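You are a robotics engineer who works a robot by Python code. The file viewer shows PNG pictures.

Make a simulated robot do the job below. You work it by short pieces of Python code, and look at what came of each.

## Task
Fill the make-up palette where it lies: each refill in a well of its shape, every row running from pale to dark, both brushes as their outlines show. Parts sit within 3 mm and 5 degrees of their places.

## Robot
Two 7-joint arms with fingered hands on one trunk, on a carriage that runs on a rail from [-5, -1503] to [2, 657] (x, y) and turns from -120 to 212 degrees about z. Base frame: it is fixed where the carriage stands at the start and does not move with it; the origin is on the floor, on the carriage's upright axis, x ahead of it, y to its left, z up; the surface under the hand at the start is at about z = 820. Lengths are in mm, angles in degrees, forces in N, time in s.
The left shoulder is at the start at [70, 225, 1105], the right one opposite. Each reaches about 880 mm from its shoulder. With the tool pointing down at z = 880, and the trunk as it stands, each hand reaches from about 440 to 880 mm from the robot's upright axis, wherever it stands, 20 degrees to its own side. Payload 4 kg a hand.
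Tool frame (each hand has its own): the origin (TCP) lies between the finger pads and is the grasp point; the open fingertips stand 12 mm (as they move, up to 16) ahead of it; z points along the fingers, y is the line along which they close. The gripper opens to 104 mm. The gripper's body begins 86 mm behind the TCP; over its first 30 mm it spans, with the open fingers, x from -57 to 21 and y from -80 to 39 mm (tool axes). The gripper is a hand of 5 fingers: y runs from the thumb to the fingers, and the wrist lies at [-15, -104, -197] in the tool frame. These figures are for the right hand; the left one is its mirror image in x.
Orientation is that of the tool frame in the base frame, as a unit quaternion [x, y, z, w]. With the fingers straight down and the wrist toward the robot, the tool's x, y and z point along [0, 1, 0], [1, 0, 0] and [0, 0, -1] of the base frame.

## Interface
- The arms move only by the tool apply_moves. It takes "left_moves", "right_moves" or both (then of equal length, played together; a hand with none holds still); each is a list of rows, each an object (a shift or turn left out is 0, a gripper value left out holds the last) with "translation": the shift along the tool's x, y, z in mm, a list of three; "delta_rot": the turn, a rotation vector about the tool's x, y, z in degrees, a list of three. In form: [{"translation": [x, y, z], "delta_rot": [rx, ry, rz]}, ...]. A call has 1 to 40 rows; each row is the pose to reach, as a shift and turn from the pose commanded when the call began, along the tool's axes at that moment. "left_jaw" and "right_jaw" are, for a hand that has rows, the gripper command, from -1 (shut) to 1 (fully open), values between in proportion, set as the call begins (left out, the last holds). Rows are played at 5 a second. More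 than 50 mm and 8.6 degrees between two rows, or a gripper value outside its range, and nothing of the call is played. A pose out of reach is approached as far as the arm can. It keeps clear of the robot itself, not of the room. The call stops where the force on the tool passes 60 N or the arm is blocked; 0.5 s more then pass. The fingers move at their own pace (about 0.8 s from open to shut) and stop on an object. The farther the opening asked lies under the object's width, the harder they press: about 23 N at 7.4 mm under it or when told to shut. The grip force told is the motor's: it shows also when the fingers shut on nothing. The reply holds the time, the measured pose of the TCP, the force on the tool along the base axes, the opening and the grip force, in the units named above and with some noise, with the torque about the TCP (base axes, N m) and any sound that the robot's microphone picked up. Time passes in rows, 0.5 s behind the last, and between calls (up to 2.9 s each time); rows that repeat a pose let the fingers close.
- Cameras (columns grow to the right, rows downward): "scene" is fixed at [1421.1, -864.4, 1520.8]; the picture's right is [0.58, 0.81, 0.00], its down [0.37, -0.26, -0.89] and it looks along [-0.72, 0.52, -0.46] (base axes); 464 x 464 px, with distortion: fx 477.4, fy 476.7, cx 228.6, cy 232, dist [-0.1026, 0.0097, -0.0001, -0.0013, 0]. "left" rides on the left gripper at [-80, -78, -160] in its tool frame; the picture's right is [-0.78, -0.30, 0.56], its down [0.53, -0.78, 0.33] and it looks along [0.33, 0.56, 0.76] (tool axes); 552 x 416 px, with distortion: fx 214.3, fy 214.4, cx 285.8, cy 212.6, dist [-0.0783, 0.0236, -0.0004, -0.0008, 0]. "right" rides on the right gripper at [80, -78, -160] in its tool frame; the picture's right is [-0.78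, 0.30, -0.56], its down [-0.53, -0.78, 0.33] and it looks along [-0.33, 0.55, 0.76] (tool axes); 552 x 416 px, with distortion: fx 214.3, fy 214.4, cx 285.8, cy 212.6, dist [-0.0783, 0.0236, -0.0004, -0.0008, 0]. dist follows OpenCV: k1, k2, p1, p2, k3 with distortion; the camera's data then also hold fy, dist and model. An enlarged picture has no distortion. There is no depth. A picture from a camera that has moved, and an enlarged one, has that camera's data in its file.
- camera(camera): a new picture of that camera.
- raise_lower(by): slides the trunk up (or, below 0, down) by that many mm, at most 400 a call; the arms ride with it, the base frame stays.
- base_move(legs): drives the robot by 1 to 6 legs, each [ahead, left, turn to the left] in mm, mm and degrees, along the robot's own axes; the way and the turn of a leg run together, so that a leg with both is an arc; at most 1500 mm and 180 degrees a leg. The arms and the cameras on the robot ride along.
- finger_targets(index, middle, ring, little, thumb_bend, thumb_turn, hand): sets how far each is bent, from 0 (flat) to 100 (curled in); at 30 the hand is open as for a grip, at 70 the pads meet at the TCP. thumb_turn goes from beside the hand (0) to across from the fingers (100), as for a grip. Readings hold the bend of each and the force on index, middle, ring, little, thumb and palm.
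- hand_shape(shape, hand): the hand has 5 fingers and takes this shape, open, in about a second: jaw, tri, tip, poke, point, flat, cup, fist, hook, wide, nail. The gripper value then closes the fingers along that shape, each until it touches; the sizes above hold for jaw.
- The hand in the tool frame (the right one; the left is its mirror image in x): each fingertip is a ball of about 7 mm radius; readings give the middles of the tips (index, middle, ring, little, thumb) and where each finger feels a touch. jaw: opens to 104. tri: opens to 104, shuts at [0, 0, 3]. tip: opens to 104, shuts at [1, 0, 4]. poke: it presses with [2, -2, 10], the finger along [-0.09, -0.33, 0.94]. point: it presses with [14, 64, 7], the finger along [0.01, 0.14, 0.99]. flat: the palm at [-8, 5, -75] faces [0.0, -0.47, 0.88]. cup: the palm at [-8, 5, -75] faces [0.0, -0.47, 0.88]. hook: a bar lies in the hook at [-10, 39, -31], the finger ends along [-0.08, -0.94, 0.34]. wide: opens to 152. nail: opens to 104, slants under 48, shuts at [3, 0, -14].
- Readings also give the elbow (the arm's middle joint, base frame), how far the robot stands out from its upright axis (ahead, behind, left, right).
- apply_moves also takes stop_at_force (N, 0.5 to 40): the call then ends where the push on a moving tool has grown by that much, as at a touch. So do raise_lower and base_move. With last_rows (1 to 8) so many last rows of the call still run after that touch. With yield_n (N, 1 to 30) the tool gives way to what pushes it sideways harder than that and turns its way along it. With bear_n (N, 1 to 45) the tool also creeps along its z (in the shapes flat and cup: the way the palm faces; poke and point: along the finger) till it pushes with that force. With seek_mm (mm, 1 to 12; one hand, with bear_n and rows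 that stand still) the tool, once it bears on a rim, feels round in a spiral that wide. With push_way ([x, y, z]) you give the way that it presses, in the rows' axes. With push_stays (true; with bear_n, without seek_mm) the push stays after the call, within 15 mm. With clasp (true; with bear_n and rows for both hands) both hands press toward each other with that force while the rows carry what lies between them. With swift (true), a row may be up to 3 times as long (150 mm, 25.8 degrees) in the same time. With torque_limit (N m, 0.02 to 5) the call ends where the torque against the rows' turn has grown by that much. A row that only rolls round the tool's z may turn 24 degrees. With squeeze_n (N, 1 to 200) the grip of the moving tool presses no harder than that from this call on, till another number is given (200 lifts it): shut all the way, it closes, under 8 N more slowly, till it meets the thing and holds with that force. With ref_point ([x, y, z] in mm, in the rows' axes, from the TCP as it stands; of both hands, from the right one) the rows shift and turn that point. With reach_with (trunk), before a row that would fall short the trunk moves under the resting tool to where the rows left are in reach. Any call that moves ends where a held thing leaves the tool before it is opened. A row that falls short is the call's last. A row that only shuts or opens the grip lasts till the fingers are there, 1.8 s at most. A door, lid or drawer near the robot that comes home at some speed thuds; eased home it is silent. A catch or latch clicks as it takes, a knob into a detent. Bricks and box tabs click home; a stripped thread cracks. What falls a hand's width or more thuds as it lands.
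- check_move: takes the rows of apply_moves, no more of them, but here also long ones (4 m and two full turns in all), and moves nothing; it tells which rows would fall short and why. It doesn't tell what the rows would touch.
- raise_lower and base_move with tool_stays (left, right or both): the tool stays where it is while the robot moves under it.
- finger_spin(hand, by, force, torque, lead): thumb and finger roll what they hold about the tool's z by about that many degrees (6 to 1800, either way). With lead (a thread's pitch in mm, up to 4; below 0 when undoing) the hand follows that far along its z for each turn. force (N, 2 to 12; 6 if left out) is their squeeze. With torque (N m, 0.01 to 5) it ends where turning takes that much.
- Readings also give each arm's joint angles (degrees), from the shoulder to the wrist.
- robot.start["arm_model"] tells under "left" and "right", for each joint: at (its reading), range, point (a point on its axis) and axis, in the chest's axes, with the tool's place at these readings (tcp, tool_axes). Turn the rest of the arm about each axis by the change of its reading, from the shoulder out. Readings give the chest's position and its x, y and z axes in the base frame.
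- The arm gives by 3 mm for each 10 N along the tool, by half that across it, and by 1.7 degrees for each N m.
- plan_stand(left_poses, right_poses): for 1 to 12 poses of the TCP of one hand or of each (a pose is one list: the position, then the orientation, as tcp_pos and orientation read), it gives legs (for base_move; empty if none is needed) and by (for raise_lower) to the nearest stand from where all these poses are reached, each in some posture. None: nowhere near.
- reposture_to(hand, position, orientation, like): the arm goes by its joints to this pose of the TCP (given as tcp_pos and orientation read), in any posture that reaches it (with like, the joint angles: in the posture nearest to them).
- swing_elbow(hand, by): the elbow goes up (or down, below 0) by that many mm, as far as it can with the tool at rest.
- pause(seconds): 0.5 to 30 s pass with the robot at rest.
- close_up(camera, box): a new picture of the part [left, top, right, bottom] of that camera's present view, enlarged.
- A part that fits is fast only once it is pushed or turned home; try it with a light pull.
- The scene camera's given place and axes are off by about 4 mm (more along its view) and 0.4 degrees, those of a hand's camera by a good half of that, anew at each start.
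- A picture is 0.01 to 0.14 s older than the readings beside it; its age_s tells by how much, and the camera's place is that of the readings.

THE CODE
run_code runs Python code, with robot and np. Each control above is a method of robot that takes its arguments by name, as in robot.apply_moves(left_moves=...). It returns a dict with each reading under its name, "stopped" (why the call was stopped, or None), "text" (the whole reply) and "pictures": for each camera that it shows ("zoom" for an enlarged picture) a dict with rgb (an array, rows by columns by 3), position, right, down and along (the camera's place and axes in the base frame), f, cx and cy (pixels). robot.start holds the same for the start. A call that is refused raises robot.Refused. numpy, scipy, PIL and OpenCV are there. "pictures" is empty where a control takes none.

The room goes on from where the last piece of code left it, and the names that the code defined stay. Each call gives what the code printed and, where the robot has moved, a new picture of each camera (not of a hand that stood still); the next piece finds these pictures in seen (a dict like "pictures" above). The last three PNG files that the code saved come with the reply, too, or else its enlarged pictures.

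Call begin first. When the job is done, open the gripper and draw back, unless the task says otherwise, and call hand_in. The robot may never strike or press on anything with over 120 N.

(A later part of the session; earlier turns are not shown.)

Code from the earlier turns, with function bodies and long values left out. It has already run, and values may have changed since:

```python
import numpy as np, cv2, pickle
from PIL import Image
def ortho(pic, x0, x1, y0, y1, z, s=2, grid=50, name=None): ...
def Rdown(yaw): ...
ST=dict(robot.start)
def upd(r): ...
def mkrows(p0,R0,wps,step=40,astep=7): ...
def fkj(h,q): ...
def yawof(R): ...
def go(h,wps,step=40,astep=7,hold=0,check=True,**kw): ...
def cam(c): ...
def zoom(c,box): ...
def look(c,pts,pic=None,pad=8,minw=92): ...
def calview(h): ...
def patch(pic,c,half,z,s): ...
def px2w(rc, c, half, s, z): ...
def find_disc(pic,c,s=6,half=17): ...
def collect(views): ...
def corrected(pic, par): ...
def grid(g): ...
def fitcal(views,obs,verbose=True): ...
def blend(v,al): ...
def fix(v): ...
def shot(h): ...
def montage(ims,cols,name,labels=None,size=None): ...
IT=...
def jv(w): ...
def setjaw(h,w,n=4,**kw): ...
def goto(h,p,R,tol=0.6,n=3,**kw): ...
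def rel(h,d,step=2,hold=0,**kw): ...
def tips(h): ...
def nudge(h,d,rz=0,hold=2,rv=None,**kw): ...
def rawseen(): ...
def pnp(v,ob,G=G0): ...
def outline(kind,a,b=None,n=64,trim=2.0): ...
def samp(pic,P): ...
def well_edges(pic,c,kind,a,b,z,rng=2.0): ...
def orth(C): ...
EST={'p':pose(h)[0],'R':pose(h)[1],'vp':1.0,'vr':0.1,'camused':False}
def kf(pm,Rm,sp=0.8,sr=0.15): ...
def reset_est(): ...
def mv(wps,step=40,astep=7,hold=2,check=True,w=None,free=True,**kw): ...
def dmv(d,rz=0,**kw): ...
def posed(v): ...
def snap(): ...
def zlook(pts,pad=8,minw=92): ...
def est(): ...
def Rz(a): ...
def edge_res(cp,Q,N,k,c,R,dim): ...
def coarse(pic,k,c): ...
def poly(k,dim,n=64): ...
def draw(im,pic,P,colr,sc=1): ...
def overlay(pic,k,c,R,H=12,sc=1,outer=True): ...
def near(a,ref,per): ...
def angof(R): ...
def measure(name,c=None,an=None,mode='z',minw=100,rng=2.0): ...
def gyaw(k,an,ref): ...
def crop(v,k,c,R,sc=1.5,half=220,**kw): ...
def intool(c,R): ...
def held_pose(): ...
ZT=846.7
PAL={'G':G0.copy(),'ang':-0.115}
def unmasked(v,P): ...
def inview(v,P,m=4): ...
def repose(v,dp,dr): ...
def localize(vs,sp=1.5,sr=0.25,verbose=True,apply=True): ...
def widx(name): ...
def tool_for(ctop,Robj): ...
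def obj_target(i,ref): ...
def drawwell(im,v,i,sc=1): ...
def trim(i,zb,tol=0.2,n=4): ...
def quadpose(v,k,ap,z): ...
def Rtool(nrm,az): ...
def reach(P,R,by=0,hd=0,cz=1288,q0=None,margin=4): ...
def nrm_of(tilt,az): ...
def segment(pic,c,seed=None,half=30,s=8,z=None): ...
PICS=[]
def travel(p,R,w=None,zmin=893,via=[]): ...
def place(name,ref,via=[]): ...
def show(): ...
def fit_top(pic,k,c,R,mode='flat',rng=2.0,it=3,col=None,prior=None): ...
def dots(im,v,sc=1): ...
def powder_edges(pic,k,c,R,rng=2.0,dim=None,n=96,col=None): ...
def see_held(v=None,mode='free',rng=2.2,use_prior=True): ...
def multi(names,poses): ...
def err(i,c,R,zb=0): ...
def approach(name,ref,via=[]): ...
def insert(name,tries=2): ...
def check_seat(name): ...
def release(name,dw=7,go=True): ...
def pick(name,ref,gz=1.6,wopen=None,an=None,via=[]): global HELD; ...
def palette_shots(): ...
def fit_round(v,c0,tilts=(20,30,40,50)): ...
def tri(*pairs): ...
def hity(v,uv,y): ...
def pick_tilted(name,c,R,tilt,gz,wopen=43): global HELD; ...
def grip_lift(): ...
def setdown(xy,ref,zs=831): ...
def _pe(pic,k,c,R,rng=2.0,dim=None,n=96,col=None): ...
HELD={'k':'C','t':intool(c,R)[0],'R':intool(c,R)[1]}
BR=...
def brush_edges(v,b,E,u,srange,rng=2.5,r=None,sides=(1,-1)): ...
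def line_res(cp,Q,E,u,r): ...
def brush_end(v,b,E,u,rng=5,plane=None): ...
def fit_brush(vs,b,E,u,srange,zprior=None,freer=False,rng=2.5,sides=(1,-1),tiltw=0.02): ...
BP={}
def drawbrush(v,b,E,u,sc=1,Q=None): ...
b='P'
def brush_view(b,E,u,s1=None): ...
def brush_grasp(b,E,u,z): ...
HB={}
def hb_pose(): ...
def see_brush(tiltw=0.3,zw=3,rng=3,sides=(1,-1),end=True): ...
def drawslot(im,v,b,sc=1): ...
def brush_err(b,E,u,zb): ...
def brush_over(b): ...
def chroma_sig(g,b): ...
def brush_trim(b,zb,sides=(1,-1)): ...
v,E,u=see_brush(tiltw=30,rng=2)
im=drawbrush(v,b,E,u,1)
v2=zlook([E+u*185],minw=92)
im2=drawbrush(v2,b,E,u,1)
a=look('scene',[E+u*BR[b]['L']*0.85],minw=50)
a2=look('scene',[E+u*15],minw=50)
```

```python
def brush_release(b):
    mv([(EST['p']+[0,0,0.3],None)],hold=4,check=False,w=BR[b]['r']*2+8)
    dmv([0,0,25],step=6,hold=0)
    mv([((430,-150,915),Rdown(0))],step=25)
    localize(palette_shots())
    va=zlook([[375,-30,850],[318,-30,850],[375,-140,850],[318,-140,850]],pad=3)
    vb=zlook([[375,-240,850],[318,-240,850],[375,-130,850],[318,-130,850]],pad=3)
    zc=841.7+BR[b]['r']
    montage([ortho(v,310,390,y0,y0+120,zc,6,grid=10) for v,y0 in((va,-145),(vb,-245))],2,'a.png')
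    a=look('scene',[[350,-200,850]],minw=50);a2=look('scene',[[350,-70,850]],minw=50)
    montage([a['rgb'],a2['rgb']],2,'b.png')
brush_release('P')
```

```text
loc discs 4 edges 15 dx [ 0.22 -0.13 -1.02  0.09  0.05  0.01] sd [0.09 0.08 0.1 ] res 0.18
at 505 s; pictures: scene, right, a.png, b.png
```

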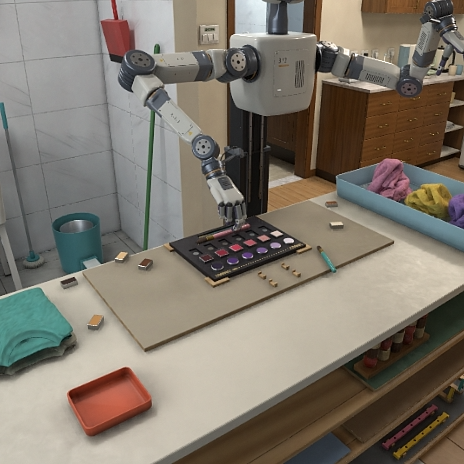

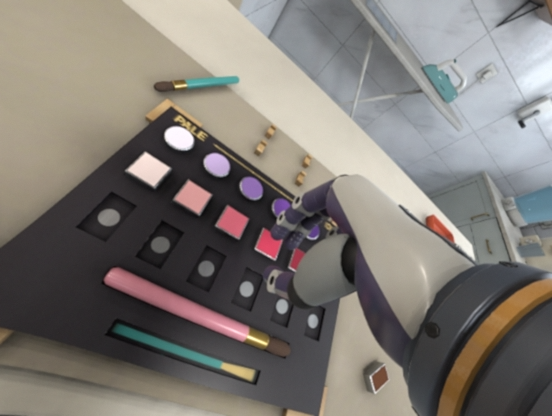

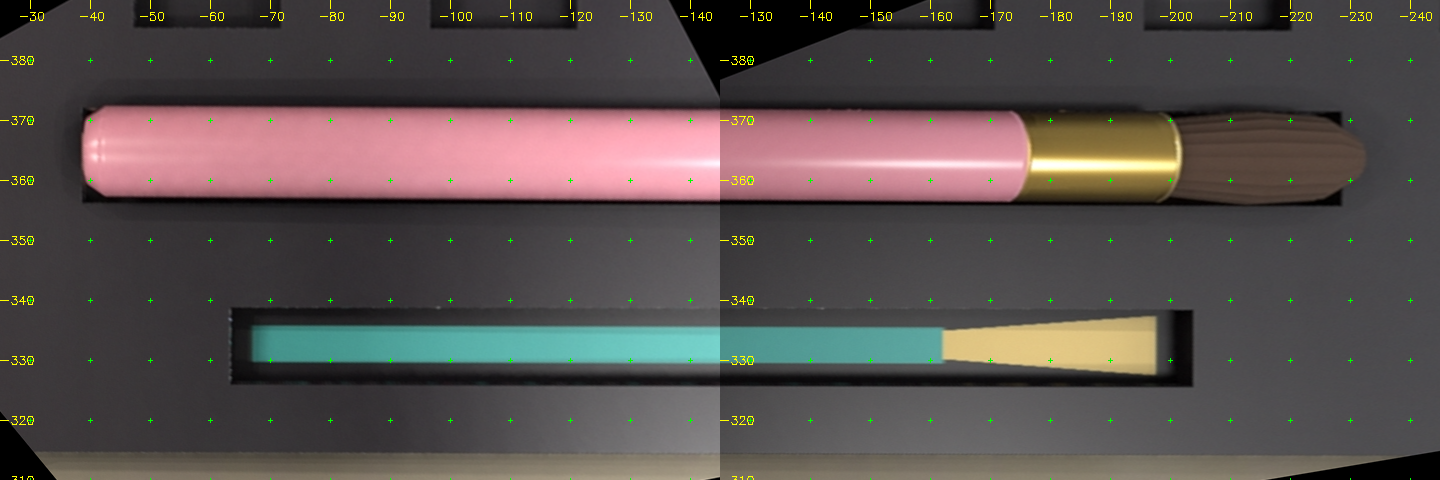

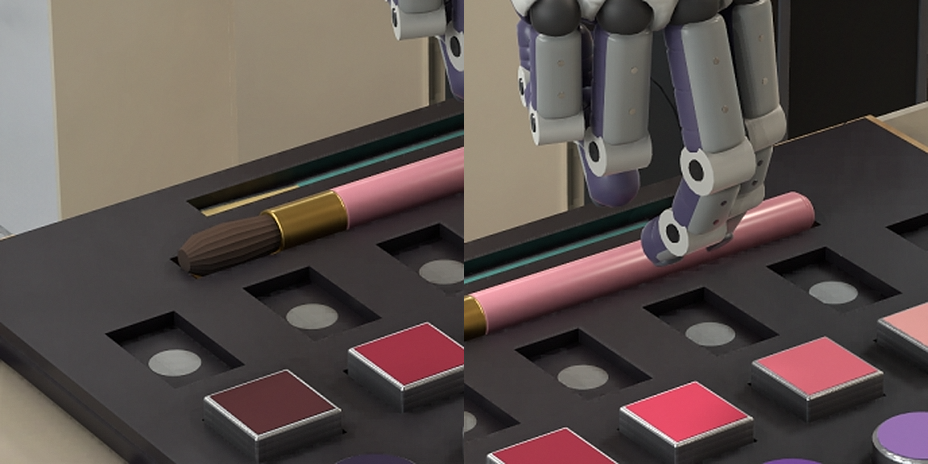

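```python
b='T';E,u=BP[b];c=E+u*70;y0=near(np.degrees(np.arctan2(u[1],u[0]))+90,-90,360)
mv([((560,-50,915),Rdown(-30)),((*c[:2],900),Rdown(-70))],w=30);mv([((*c[:2],870),Rdown(y0))]);est()
v=brush_view(b,E,u)
for fr in (True,False):
    E2,u2,r,n,e=fit_brush([v],b,E,u,(6,50),zprior=(60,837,30,0),freer=fr,tiltw=30,rng=3.5)
    sh=brush_end(v,b,E2,u2);E2=E2-u2*sh[0];print(b,E2.round(2),u2.round(4),'r %.2f'%r,n,'%.3f'%e,sh)
Image.fromarray(drawbrush(v,b,E2,u2,1.5)).save('a.png')
```

```text
EST [635.7  26.8 870.1] yaw -116.5 tilt [-0.002 -0.001] sd 0.67 open 28.8 ff [0.0, 0.0, 0.0, 0.0, 0.0, 0.0] F [0.27, -0.27, -0.36] q [  56.    9.  -41.   37.   10. -109.  128.]
T [696.98  -3.13 837.  ] [-0.8979  0.4401  0.    ] r 5.96 80 0.045 (np.float64(-1.2968585913037964), np.float64(0.052088084485647314))
T [696.97  -3.14 837.  ] [-0.8976  0.4409  0.    ] r 6.00 80 0.051 (np.float64(-1.2956068535551872), np.float64(0.05176196077154036))
at 510 s; pictures: scene, right, a.png
```

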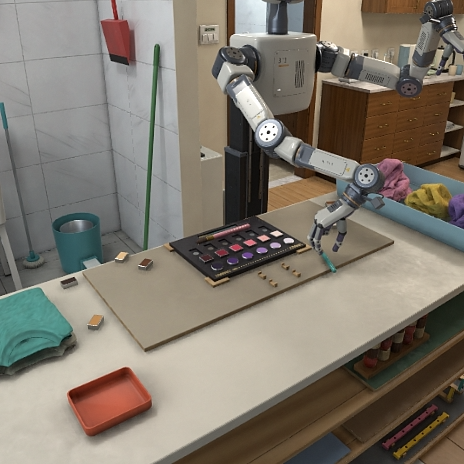

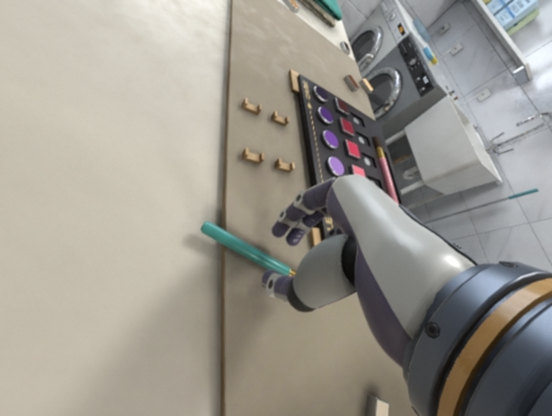

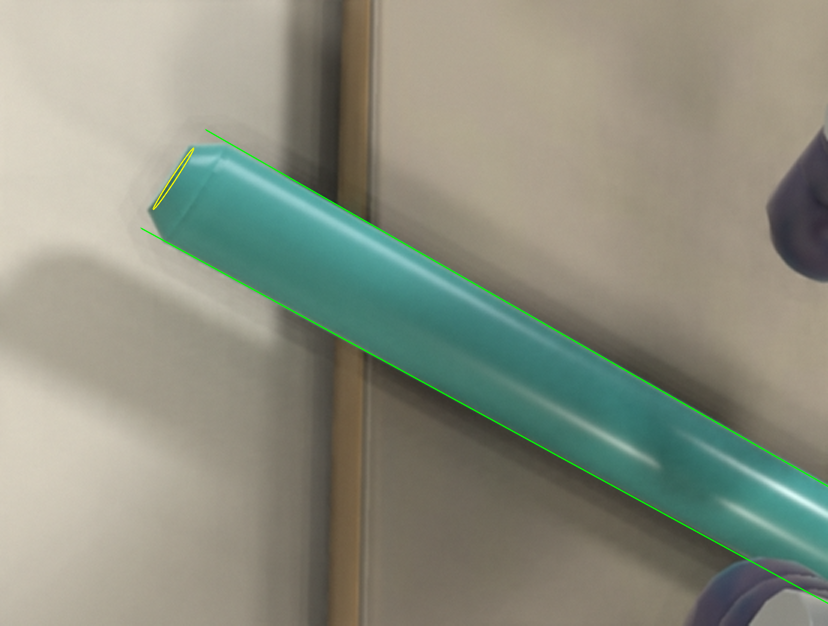

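```python
E,u=brush_grasp('T',E2,u2,837)
v,E,u=see_brush(tiltw=30)
dmv([0,0,8],step=3);est()
v,E,u=see_brush(tiltw=30)
upd(robot.pause(seconds=4));est();print(ST.get('right_touch'))
v,E,u=see_brush(tiltw=30)
a=look('scene',[E,E+u*140],pad=10,minw=60)
montage([drawbrush(v,b,E,u),a['rgb']],2,'a.png')
```

```text
EST [633.7  26.5 850.5] yaw -116.1 tilt [-0.001 -0.   ] sd 0.46 open 24.7 ff [0.0, 0.0, 0.0, 0.1, 0.1, 0.1] F [-0.07, 0.01, -0.01] q [  55.    9.  -41.   35.    9. -106.  128.]
STOPPED stopped in row 11 (right hand): the force on the tool changed by as much as was asked; the commanded pose now 
EST [633.2  26.8 844.4] yaw -116.0 tilt [-0.002 -0.001] sd 0.80 open 25.8 ff [0.1, 0.1, 0.0, 0.0, 0.2, 0.0] F [-0.07, 0.01, -0.01] q [  55.    8.  -41.   33.    9. -105.  129.]
before [ 0.68 -1.4   7.66] [-1.    -0.005  0.001] 80 0.051
EST [633.8  27.2 844.4] yaw -116.0 tilt [-0.002 -0.003] sd 0.62 open 3.7 ff [3.3, 2.6, 0.0, 0.0, 7.6, 0.0] F [0.08, 0.66, 2.95] q [  55.    8.  -41.   33.    9. -105.  129.]
[[8.5, 7.5, 4.9], [-8.0, 8.4, 3.7], [-25.8, -6.4, -64.0], [-37.3, -5.8, -68.1], [-0.1, -14.2, 2.7]] [[8.8, 2.6, 5.9], [-7.7, 2.9, 4.4], None, None, [1.3, -10.1, 5.9]]
 brush mid in tool [ 0.77 -3.15  7.36] u [-1.    -0.008  0.001] 80 0.053 end [698.48  -1.54 836.99]
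EST [633.6  26.6 851.8] yaw -116.0 tilt [-0.002 -0.003] sd 0.50 open 3.5 ff [2.9, 2.8, 0.0, 0.1, 5.8, 0.0] F [0.35, -0.2, 0.26] q [  55.    8.  -41.   35.    9. -107.  128.]
 brush mid in tool [ 0.84 -3.21  7.38] u [-1.     0.005  0.001] 80 0.052 end [ 6.9891e+02 -8.2000e-01  8.4425e+02]
EST [633.7  27.  851.7] yaw -116.0 tilt [-0.002 -0.002] sd 0.44 open 2.9 ff [3.0, 2.4, 0.0, 0.0, 5.8, 0.1] F [-0.08, 0.05, -0.21] q [  55.    8.  -41.   35.    9. -106.  128.]
[[8.1, 3.2, 6.0], [-7.7, 3.2, 5.4], None, None, [1.1, -7.7, 3.9]]
 brush mid in tool [ 1.15 -3.37  7.39] u [-1.    -0.013  0.   ] 80 0.048 end [698.68  -1.97 844.24]
at 522 s; pictures: scene, right, a.png
```

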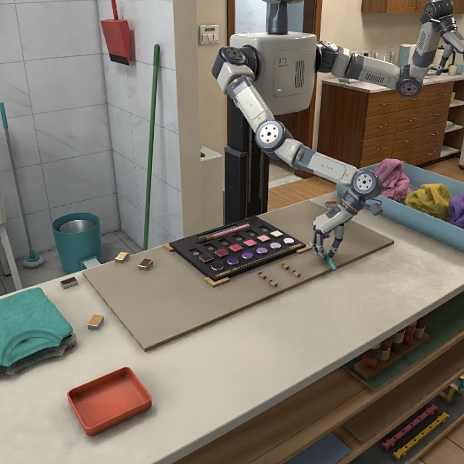

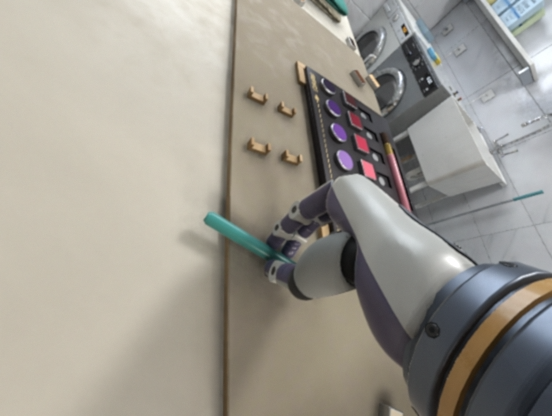

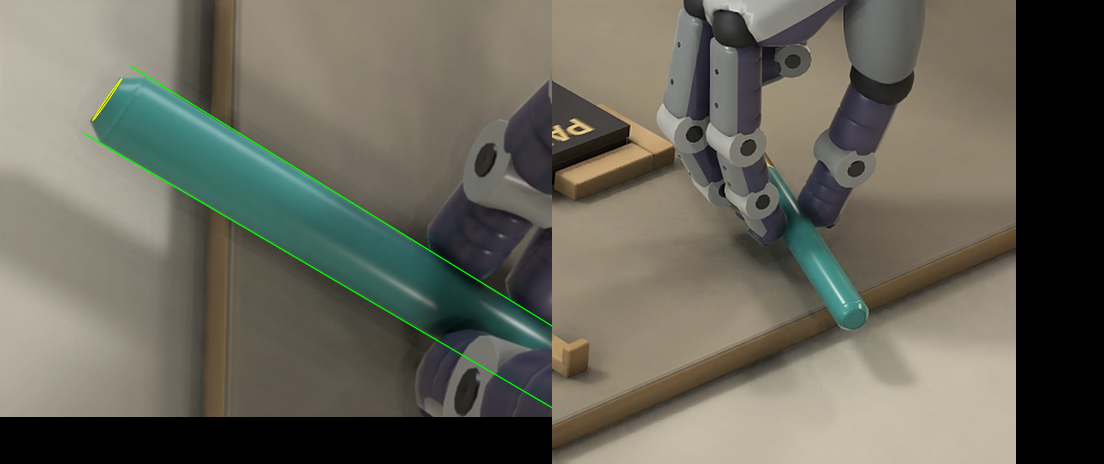

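```python
dmv([0,0,-5],step=3)
for i in range(4):
    r=mv([(EST['p'],None)],hold=14,check=False)
    print(r['time_s'],r['stopped'],r['right_opening'],r['right_finger forces'],r['right_fingertips'][0],r['right_fingertips'][1],r['right_fingertips'][4])
    if r['stopped']: break
    v,E,u=see_brush(tiltw=30)
a=look('scene',[E,E+u*140],pad=10,minw=60)
montage([drawbrush(v,b,E,u),a['rgb']],2,'a.png')
```

```text
526.2 None 2.8 [3.0, 2.7, 0.0, 0.0, 6.1, 0.0] [9.1, 8.2, 3.9] [-8.0, 8.4, 3.7] [0.8, -14.2, 3.3]
 brush mid in tool [ 1.09 -3.31  7.4 ] u [-1.    -0.011  0.001] 80 0.053 end [698.63  -2.11 838.67]
529.3 None 3.4 [3.3, 2.8, 0.1, 0.0, 6.5, 0.0] [9.1, 8.2, 3.9] [-8.0, 8.4, 3.7] [0.9, -13.9, 3.5]
 brush mid in tool [ 1.19 -3.12  7.41] u [-1.    -0.015  0.   ] 80 0.053 end [698.5   -2.59 838.66]
532.4 None 3.4 [3.2, 2.8, 0.1, 0.0, 6.5, 0.1] [9.1, 8.2, 3.9] [-8.0, 8.4, 3.7] [0.9, -13.9, 3.5]
 brush mid in tool [ 1.15 -3.1   7.43] u [-1.    -0.015  0.   ] 80 0.054 end [698.46  -2.58 838.65]
535.5 None 5.3 [3.2, 2.5, 0.0, 0.0, 5.7, 0.0] [9.1, 8.2, 3.9] [-8.0, 8.4, 3.7] [1.0, -14.4, 2.7]
 brush mid in tool [ 1.15 -3.23  7.44] u [-1.    -0.017  0.   ] 80 0.051 end [698.47  -2.57 838.64]
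at 536 s; pictures: scene, right, a.png
```

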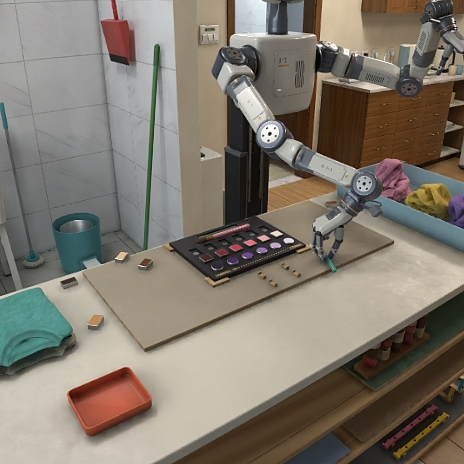

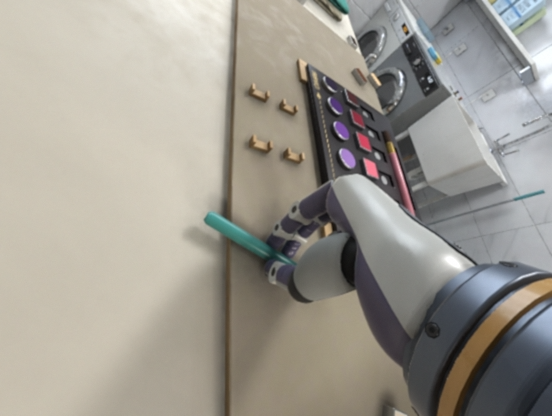

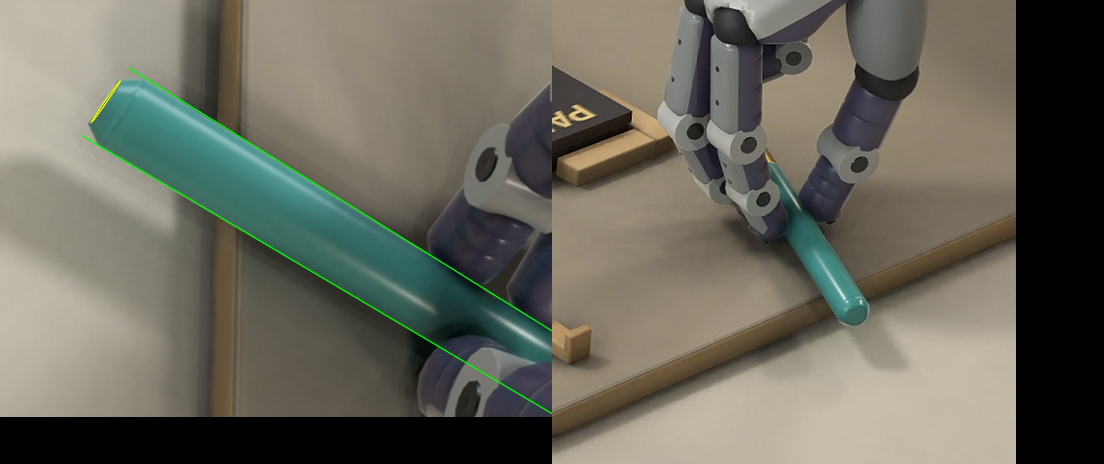

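```python
y0=yawof(EST['R'])
r=dmv([0,0,36],step=6,hold=0);assert not r['stopped']
r=mv([((590,-20,888),Rdown(-60)),((500,-110,888),Rdown(0))],step=15,astep=4,hold=0);assert not r['stopped']
r=mv([((335,-135,885),Rdown(0))],step=15);est();assert not r['stopped']
localize(palette_shots())
v,E,u=see_brush(tiltw=30);print(brush_err(b,E,u,0))
im=drawbrush(v,b,E,u,1.5);drawslot(im,v,b,1.5);Image.fromarray(im).save('a.png')
a=look('scene',[E,E+u*BR[b]['L'],E-[0,0,40]],pad=8);Image.fromarray(a['rgb']).save('b.png')
```

```text
EST [ 333.9 -134.8  885.1] yaw 0.1 tilt [0.001 0.001] sd 0.66 open 2.7 ff [2.5, 2.6, 0.0, 0.0, 5.3, 0.0] F [-0.21, 0.04, -0.51] q [ 19. 102. -74. 122.  -8. -20. 101.]
loc discs 3 edges 8 dx [-0.22 -0.02  0.85 -0.16  0.08 -0.13] sd [0.13 0.17 0.31] res 0.41
 brush mid in tool [ 1.34 -3.32  7.45] u [-1.     0.001  0.   ] 80 0.009 end [330.88 -63.33 879.12]
(array([-1.13427857,  1.06887198, 26.50970538]), np.float64(0.10489550732197017))
at 546 s; pictures: scene, right, a.png, b.png
```

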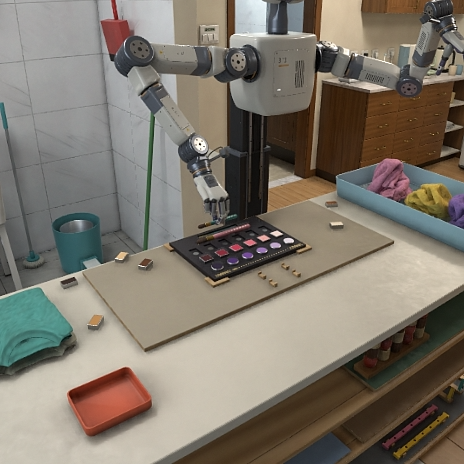

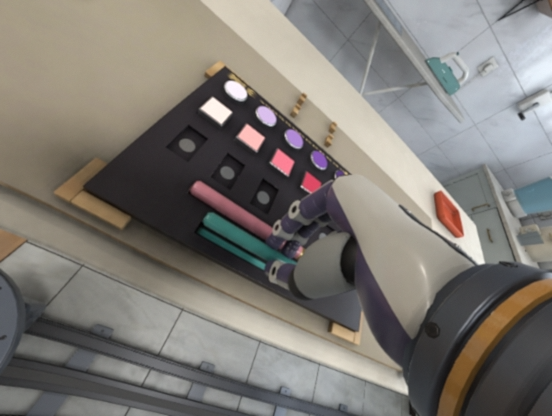

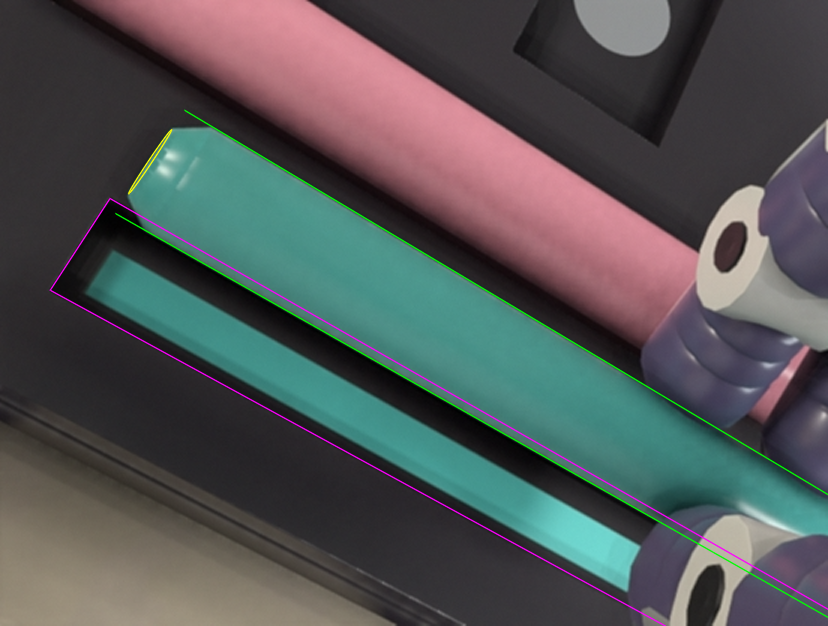

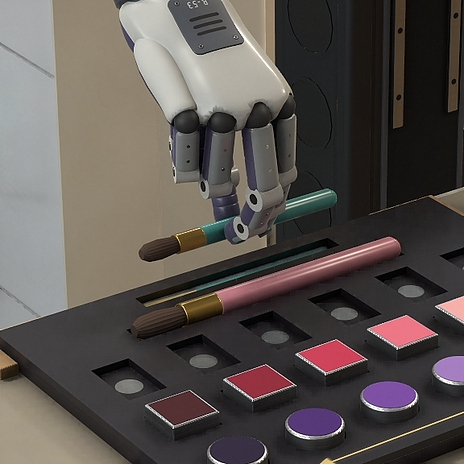

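```python
brush_trim('T',2.5)
```

```text
loc discs 3 edges 6 dx [ 0.32 -0.37 -0.67 -0.03 -0.15 -0.23] sd [0.16 0.16 0.32] res 0.26
 brush mid in tool [ 1.64 -3.25  7.46] u [-1.    -0.025  0.   ] 79 0.052 end [334.9  -64.43 854.24]
(array([0.58235336, 0.00711   , 1.56317921]), np.float64(-1.7860669886628386))
at 548 s; pictures: scene, right, a.png, b.png
```

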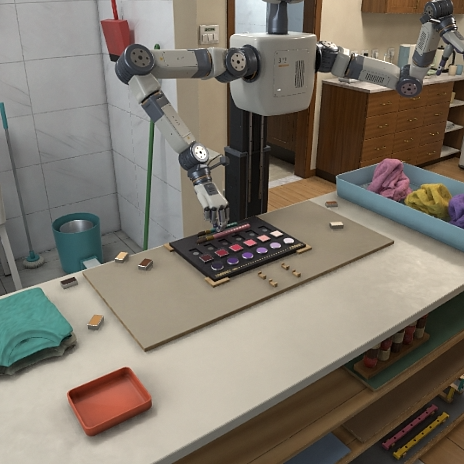

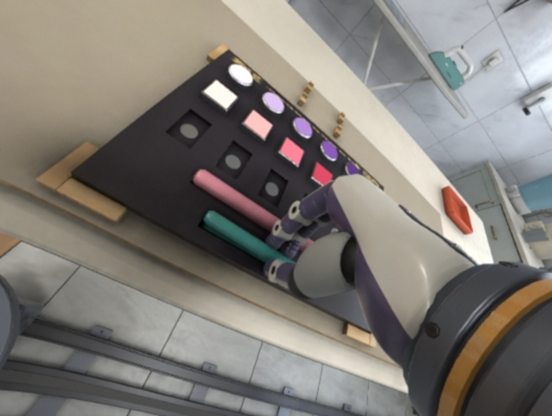

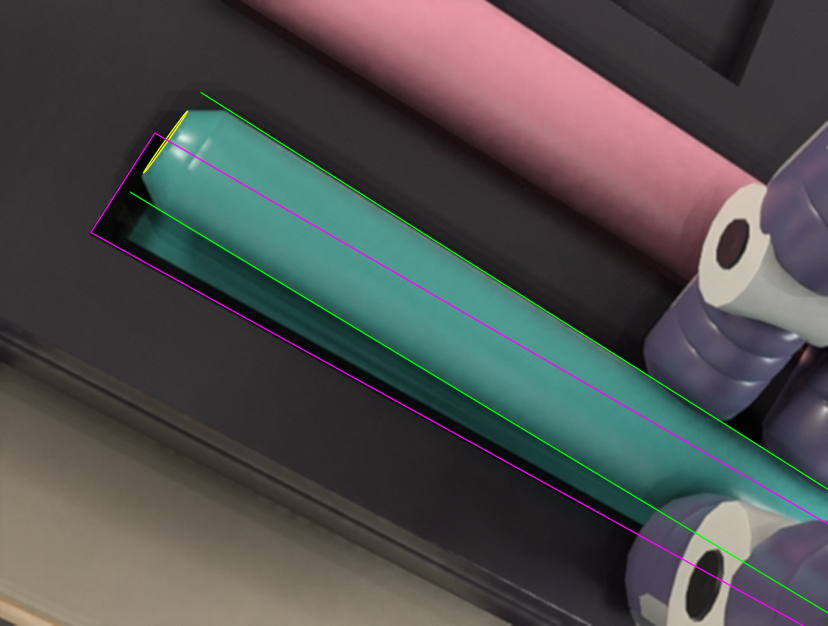

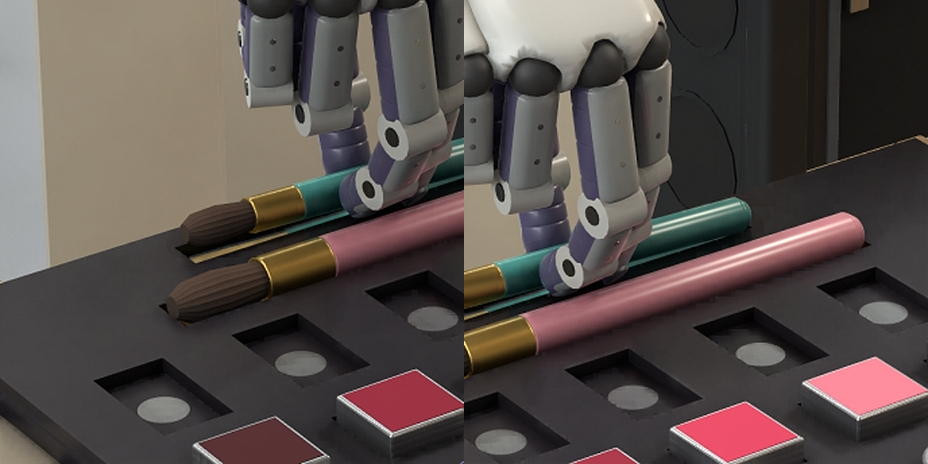

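```python
dmv([-0.4,0,0],rz=1.2)
r=dmv([0,0,-6],step=0.7,hold=0,stop_at_force=2.5);upd(robot.pause(seconds=0.5));est()
localize(palette_shots())
v,E,u=see_brush(tiltw=30,rng=2);print(brush_err(b,E,u,0))
im=drawbrush(v,b,E,u,1);drawslot(im,v,b,1)
a=look('scene',[E+u*BR[b]['L']*0.85],minw=50);a2=look('scene',[E+u*15],minw=50)
montage([im,a['rgb'],a2['rgb']],3,'a.png')
```

```text
STOPPED stopped in row 5 (right hand): the force on the tool changed by as much as was asked; the commanded pose now l
EST [ 334.4 -136.   860.1] yaw 0.7 tilt [0.001 0.002] sd 0.80 open 3.2 ff [3.0, 2.9, 0.0, 0.0, 6.2, 0.0] F [0.13, 0.0, 0.59] q [ 19.  98. -76. 118. -12. -20. 103.]
loc discs 2 edges 6 dx [ 0.19 -0.3   0.52 -0.24 -0.05 -0.15] sd [0.18 0.19 0.34] res 0.20
 brush mid in tool [ 1.31 -3.51  7.47] u [-1.    -0.001  0.   ] 80 0.052 end [330.74 -64.16 852.98]
(array([-0.71242257,  0.24368959,  0.39995692]), np.float64(0.5658425943682914))
at 551 s; pictures: scene, a.png
```

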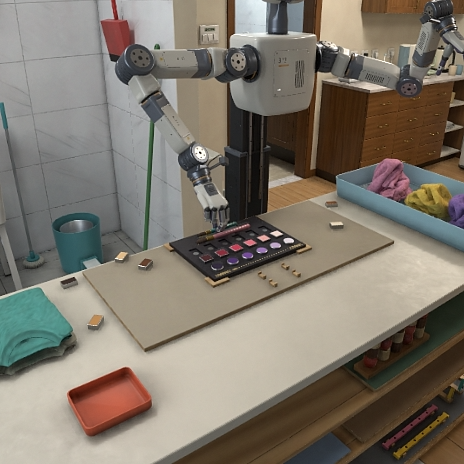

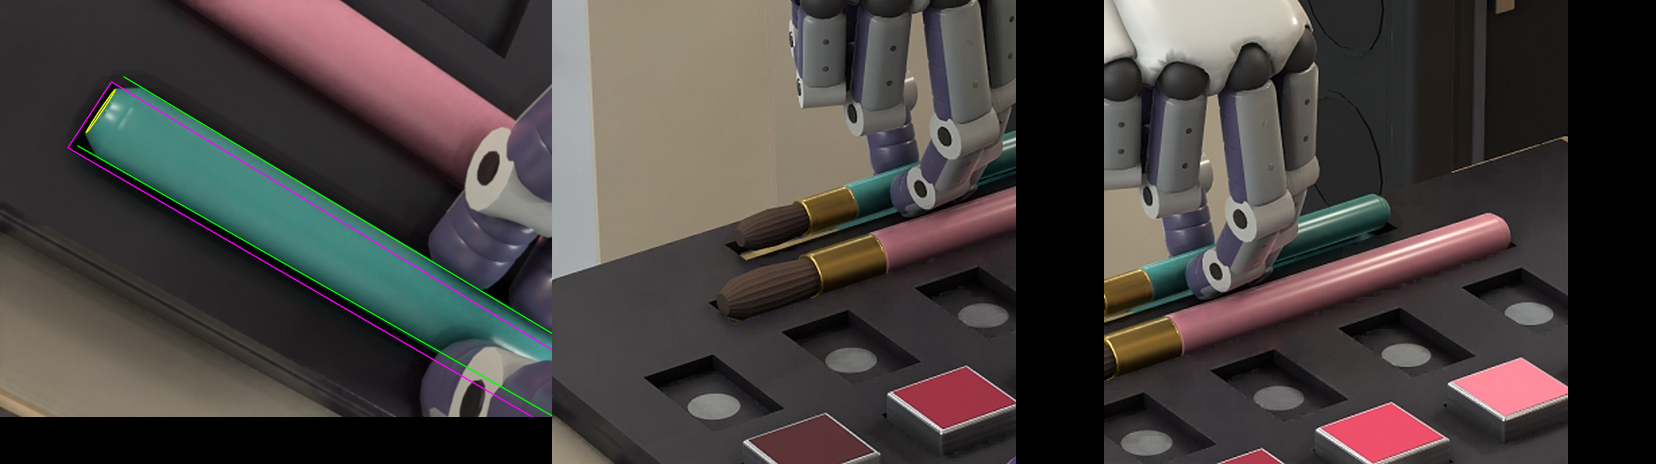

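```python
mv([(EST['p']+[-0.6,0,0.3],None)],hold=4,check=False,w=16)
dmv([0,0,25],step=6,hold=0)
mv([((430,-150,915),Rdown(0))],step=25,w=30)
localize(palette_shots())
va=zlook([[375,-30,850],[318,-30,850],[375,-140,850],[318,-140,850]],pad=3)
vb=zlook([[375,-240,850],[318,-240,850],[375,-130,850],[318,-130,850]],pad=3)
montage([ortho(v,310,390,y0,y0+120,847.7,6,grid=10) for v,y0 in((va,-145),(vb,-245))],2,'a.png')
a=look('scene',[[350,-200,850]],minw=50);a2=look('scene',[[350,-70,850]],minw=50)
montage([a['rgb'],a2['rgb']],2,'b.png')
```

```text
loc discs 4 edges 15 dx [-0.18 -0.03 -0.3   0.02  0.05  0.13] sd [0.1  0.09 0.1 ] res 0.18
at 556 s; pictures: scene, right, a.png, b.png
```

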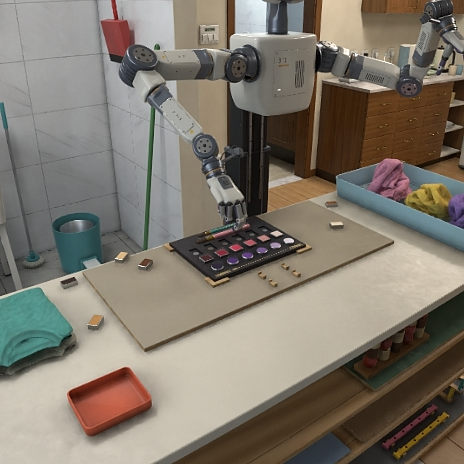

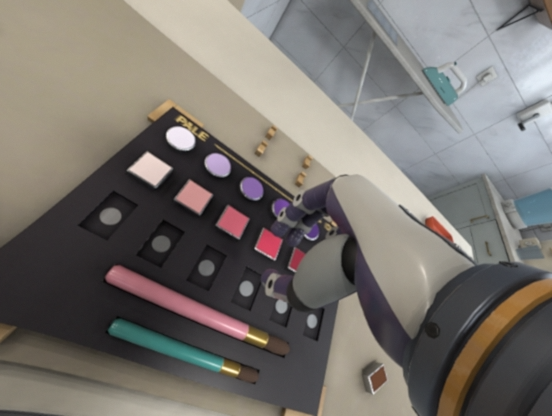

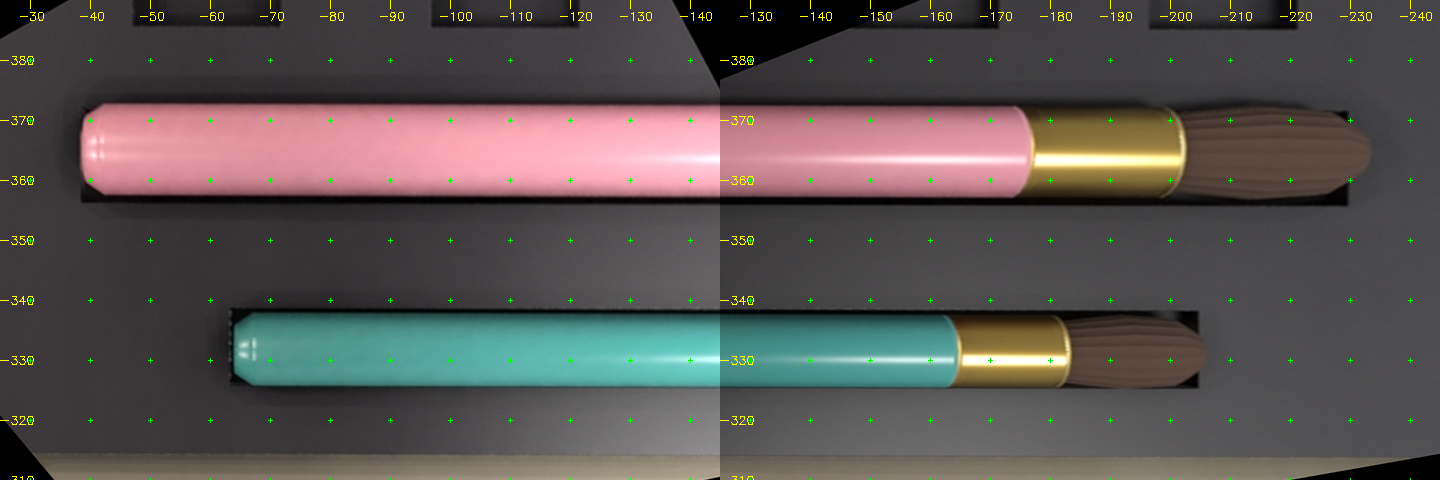

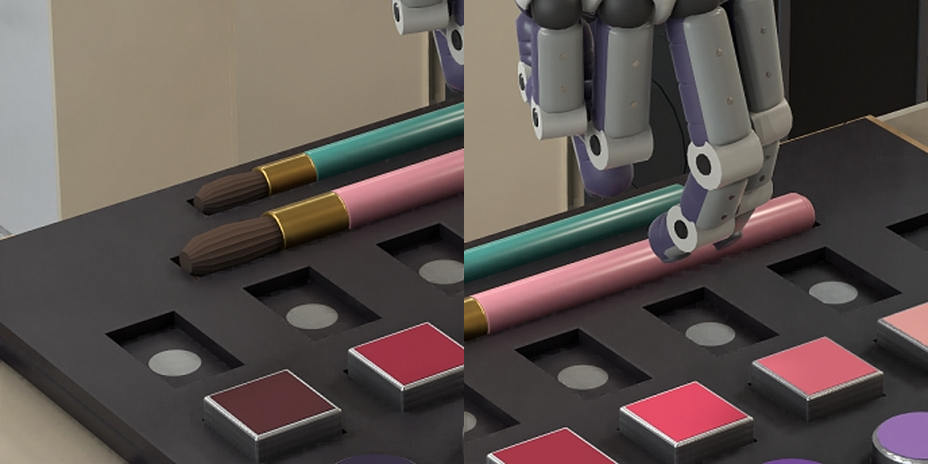

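```python
IT['R0']=[508,205,844.4]
try:
    pick('R0',-30,gz=1.2,via=[((480,0,915),Rdown(-15))])
    approach('R0',-90,via=[((470,60,905),Rdown(-60))])
    v,c,R=see_held();im=dots(overlay(v,'R',c,R,H=13.3),v);drawwell(im,v,12);PICS.append(im[8:408,76:476]);print(err(12,c,R));est()
finally: show()
```

```text
R0 coarse [507.3 204.8 844.4] 60.7 [36.2 20.2]
  fit [507.2 205.3 845.4] [-0.001 -0.002] 96 0.011
  near [506.8 205.  845.7] 60.7 96 0.019
  down [ 0.43 -0.64  1.03] 96 0.016
  grip 18.7 [3.1, 2.3, 0.1, 0.1, 5.6, 0.1]
  held [ 0.11 -2.75  0.7 ] normal [0.015 0.021] ang 62.47 94 0.011
loc discs 0 edges 12 dx [-0.19 -1.11  0.87  0.1  -0.03 -0.2 ] sd [0.11 0.11 0.27] res 0.27
  held [-0.1  -2.22  1.25] normal [0.04  0.002] ang 0.02 59 0.030
  levelling
  held [ 0.31 -2.66  0.84] normal [ 0.001 -0.005] ang -0.31 94 0.018
(array([0.6137799 , 0.48765463, 2.74769484]), np.float64(-0.19730850562034163))
EST [406.4 -11.6 863.6] yaw -92.3 tilt [0.024 0.   ] sd 0.23 open 18.6 ff [3.1, 2.3, 0.0, 0.0, 5.3, 0.1] F [0.07, 0.38, -0.53] q [  -0.   -1.    1.  114.  -40. -108.   77.]
at 571 s; pictures: scene, right, a.png, b.png
```

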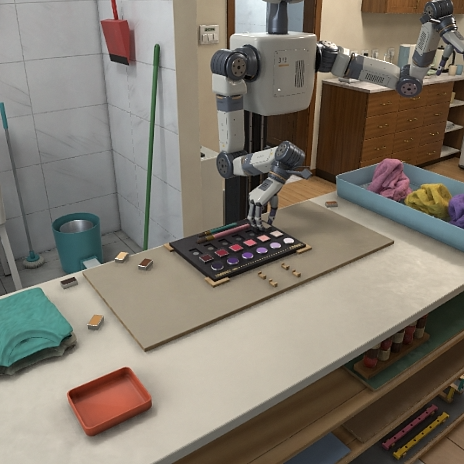

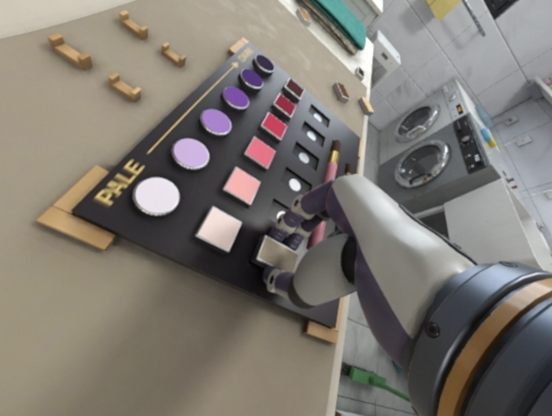

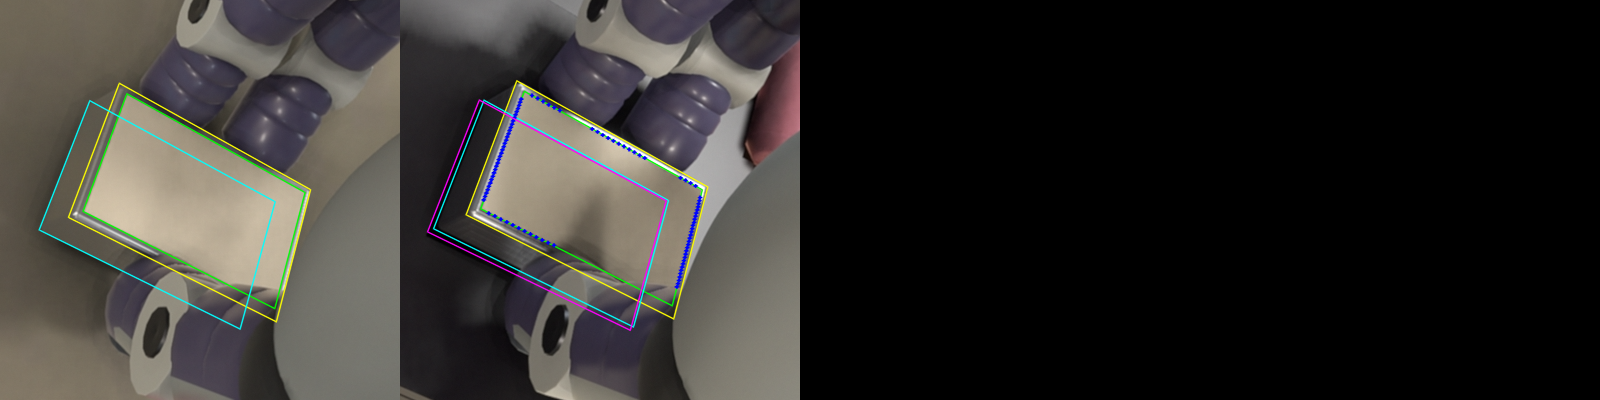

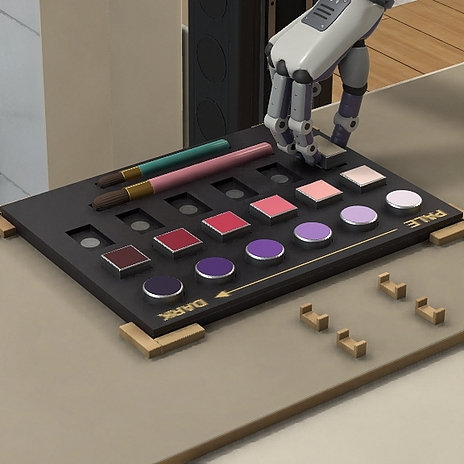

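```python
def insert(name,tries=2):
    i=widx(name);k=name[0]
    for t in range(tries):
        for it in range(3):
            localize(palette_shots(),sp=0.8,sr=0.15,verbose=(it==0 and t==0))
            v,c,R=see_held();e,da=err(i,c,R,2);print('  err',e.round(2),'da %.2f'%da)
            if np.hypot(*e[:2])<0.5 and abs(da)<0.8 or it==2: break
            dmv(-e*0.8,rz=-da*0.8,step=4)
        dmv([-e[0]*0.8,-e[1]*0.8,-e[2]-0.8],rz=-da*0.7,step=4,hold=0)
        r=dmv([0,0,-7],step=0.7,hold=0,stop_at_force=3)
        upd(robot.pause(seconds=0.5))
        localize(palette_shots(),verbose=False)
        v,c,R=see_held();e,da=err(i,c,R);print('  in',e.round(2),'da %.2f'%da,ST['right_mean force'],ST['right_finger forces'])
        if e[2]<-np.clip(HELD['t'][2]-0.4,0.5,1.6) and np.hypot(*e[:2])<0.9 and np.hypot(*R[:2,2])<0.06 and abs(da)<1.6: return True
        dmv([0,0,2-e[2]],step=2)
    return False
try:
    assert insert('R0')
    assert release('R0')
finally: show()
```

```text
loc discs 0 edges 8 dx [-0.23 -0.71 -0.29  0.05  0.13  0.08] sd [0.07 0.12 0.26] res 0.22
  held [-0.07 -2.28  1.14] normal [ 0.02  -0.005] ang -0.04 61 0.028
  err [-0.19 -0.58  0.14] da 0.07
  held [-0.05 -2.41  1.05] normal [ 0.015 -0.013] ang -0.07 58 0.027
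  err [ 0.48  0.4  -0.12] da 0.05
  held [ 0.36 -2.67  0.96] normal [-0.036 -0.015] ang -0.60 94 0.022
  err [ 1.36  0.61 -0.  ] da -0.48
STOPPED stopped in row 7 (right hand): the force on the tool changed by as much as was asked; the commanded pose now l
  held [-0.27 -2.71  1.88] normal [-0.035  0.014] ang 0.17 62 0.029
  in [-0.82 -0.17 -1.57] da 0.28 [-0.02, -0.15, 0.59] [3.4, 2.7, 0.0, 0.1, 5.2, 0.0]
loc discs 2 edges 14 dx [-1.19 -0.35 -0.04  0.03 -0.06 -0.01] sd [0.1  0.09 0.25] res 0.27
R0 seat [-0.38  0.14  8.66] normal [-0.006 -0.006] ang 0.26 96 0.015
R0 SEATED [-0.48  0.04]
at 579 s; pictures: scene, right, a.png, b.png
```

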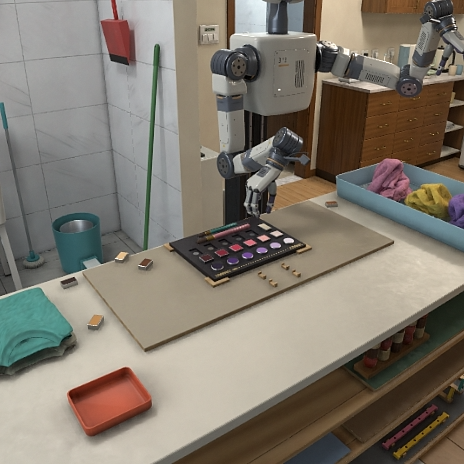

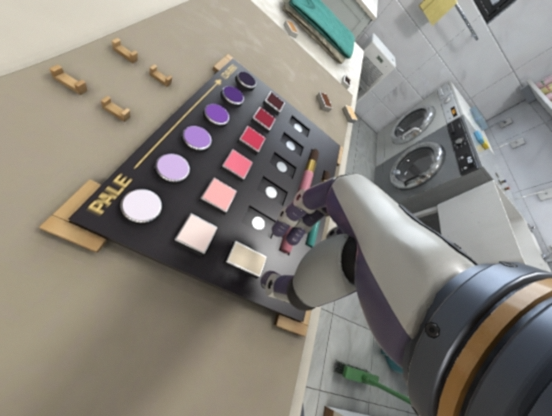

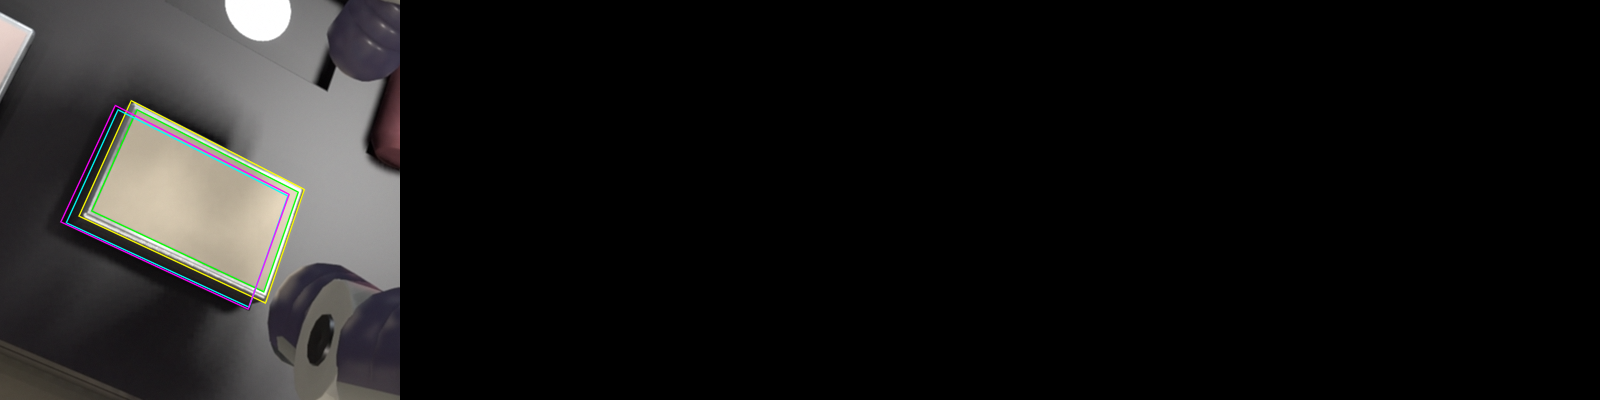

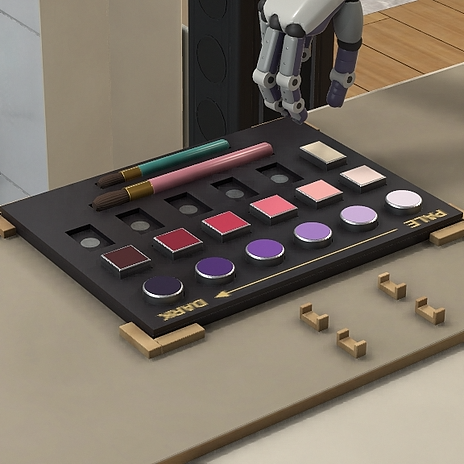

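```python
mv([((420,0,915),Rdown(-80)),((480,120,915),Rdown(-27))]);est();print(ST['right_elbow'])
IT['R3']=[363,330,832.4]
c=robot.check_move(right_moves=mkrows(EST['p'],EST['R'],[((366,322,893),Rdown(-27)),((363,330,834),Rdown(-27))]));print(c['text'])
q,e=reach((363,330,834),Rdown(-27),320,0,1288,q0=ST['right_joint angles']);print(q.round(),e,fkj('right',q)[3][3]+[0,320,1288])
```

```text
EST [479.1 119.5 915.1] yaw -26.7 tilt [ 0.003 -0.002] sd 0.71 open 29.1 ff [0.1, 0.1, 0.0, 0.0, 0.1, 0.0] F [0.22, 0.37, -0.06] q [  6.  12. -20. 121. -13. -97.  44.]
[125.9, 28.3, 957.9]
every row is in reach
right fingertips at the last pose, as now bent (base frame): [[388.0, 329.0, 830.0], [381.0, 313.0, 830.0], [347.0, 312.0, 889.0], [341.0, 303.0, 896.0], [343.0, 342.0, 830.0]]
[ -6.  -5. -49. 108. -43. -95.  66.] 0.0071722697556501356 [ 49.5898558  138.73109488 950.8337731 ]
at 582 s; pictures: scene, right
```

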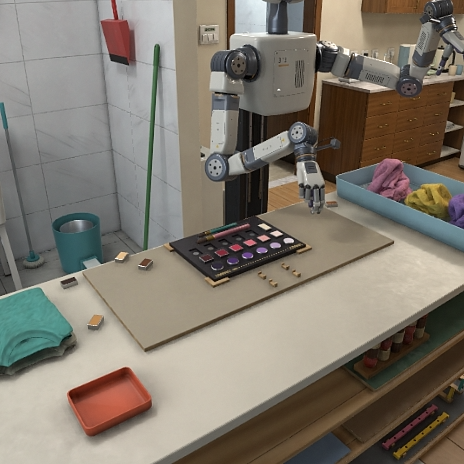

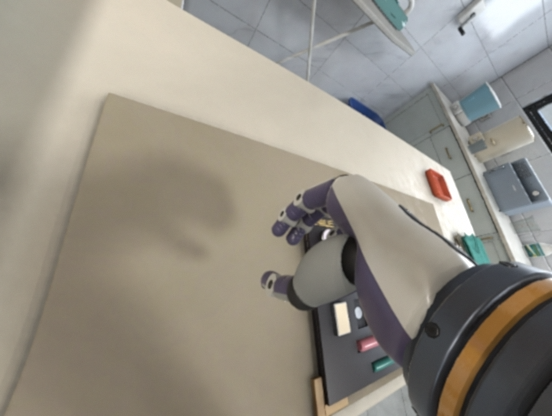

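```python
r=upd(robot.swing_elbow(hand='right',by=110));print(r['stopped'],r['right_elbow']);reset_est();est()
try:
    pick('R3',-27,gz=1.9,wopen=35);est();print(ST['right_elbow'])
finally: show()
```

```text
None [218.5, -120.4, 1070.1]
EST [478.6 119.5 915.1] yaw -26.8 tilt [ 0.006 -0.001] sd 0.80 open 29.1 ff [0.0, 0.0, 0.0, 0.0, 0.1, 0.1] F [0.22, 0.37, -0.06] q [ 31.  42. -56. 121.  12. -97.  84.]
R3 coarse [362.1 334.3 832.4] 63.0 [36.  20.1]
  fit [362.2 333.9 831.7] [ 0.005 -0.   ] 96 0.006
  near [363.2 334.1 832.3] 63.0 96 0.022
  down [ 0.13 -0.58  1.39] 96 0.014
  grip 19.1 [2.0, 3.3, 0.0, 0.0, 5.3, 0.1]
  held [ 0.52 -2.19  1.2 ] normal [-0.011 -0.042] ang 60.58 93 0.013
EST [363.4 333.7 858.7] yaw -27.3 tilt [ 0.002 -0.002] sd 0.35 open 19.2 ff [2.0, 3.3, 0.1, 0.0, 5.3, 0.1] F [-0.15, -0.24, 0.12] q [  10.    4.  -63.  111.  -28. -110.   79.]
[139.1, 87.7, 954.8]
at 594 s; pictures: scene, right, a.png, b.png
```

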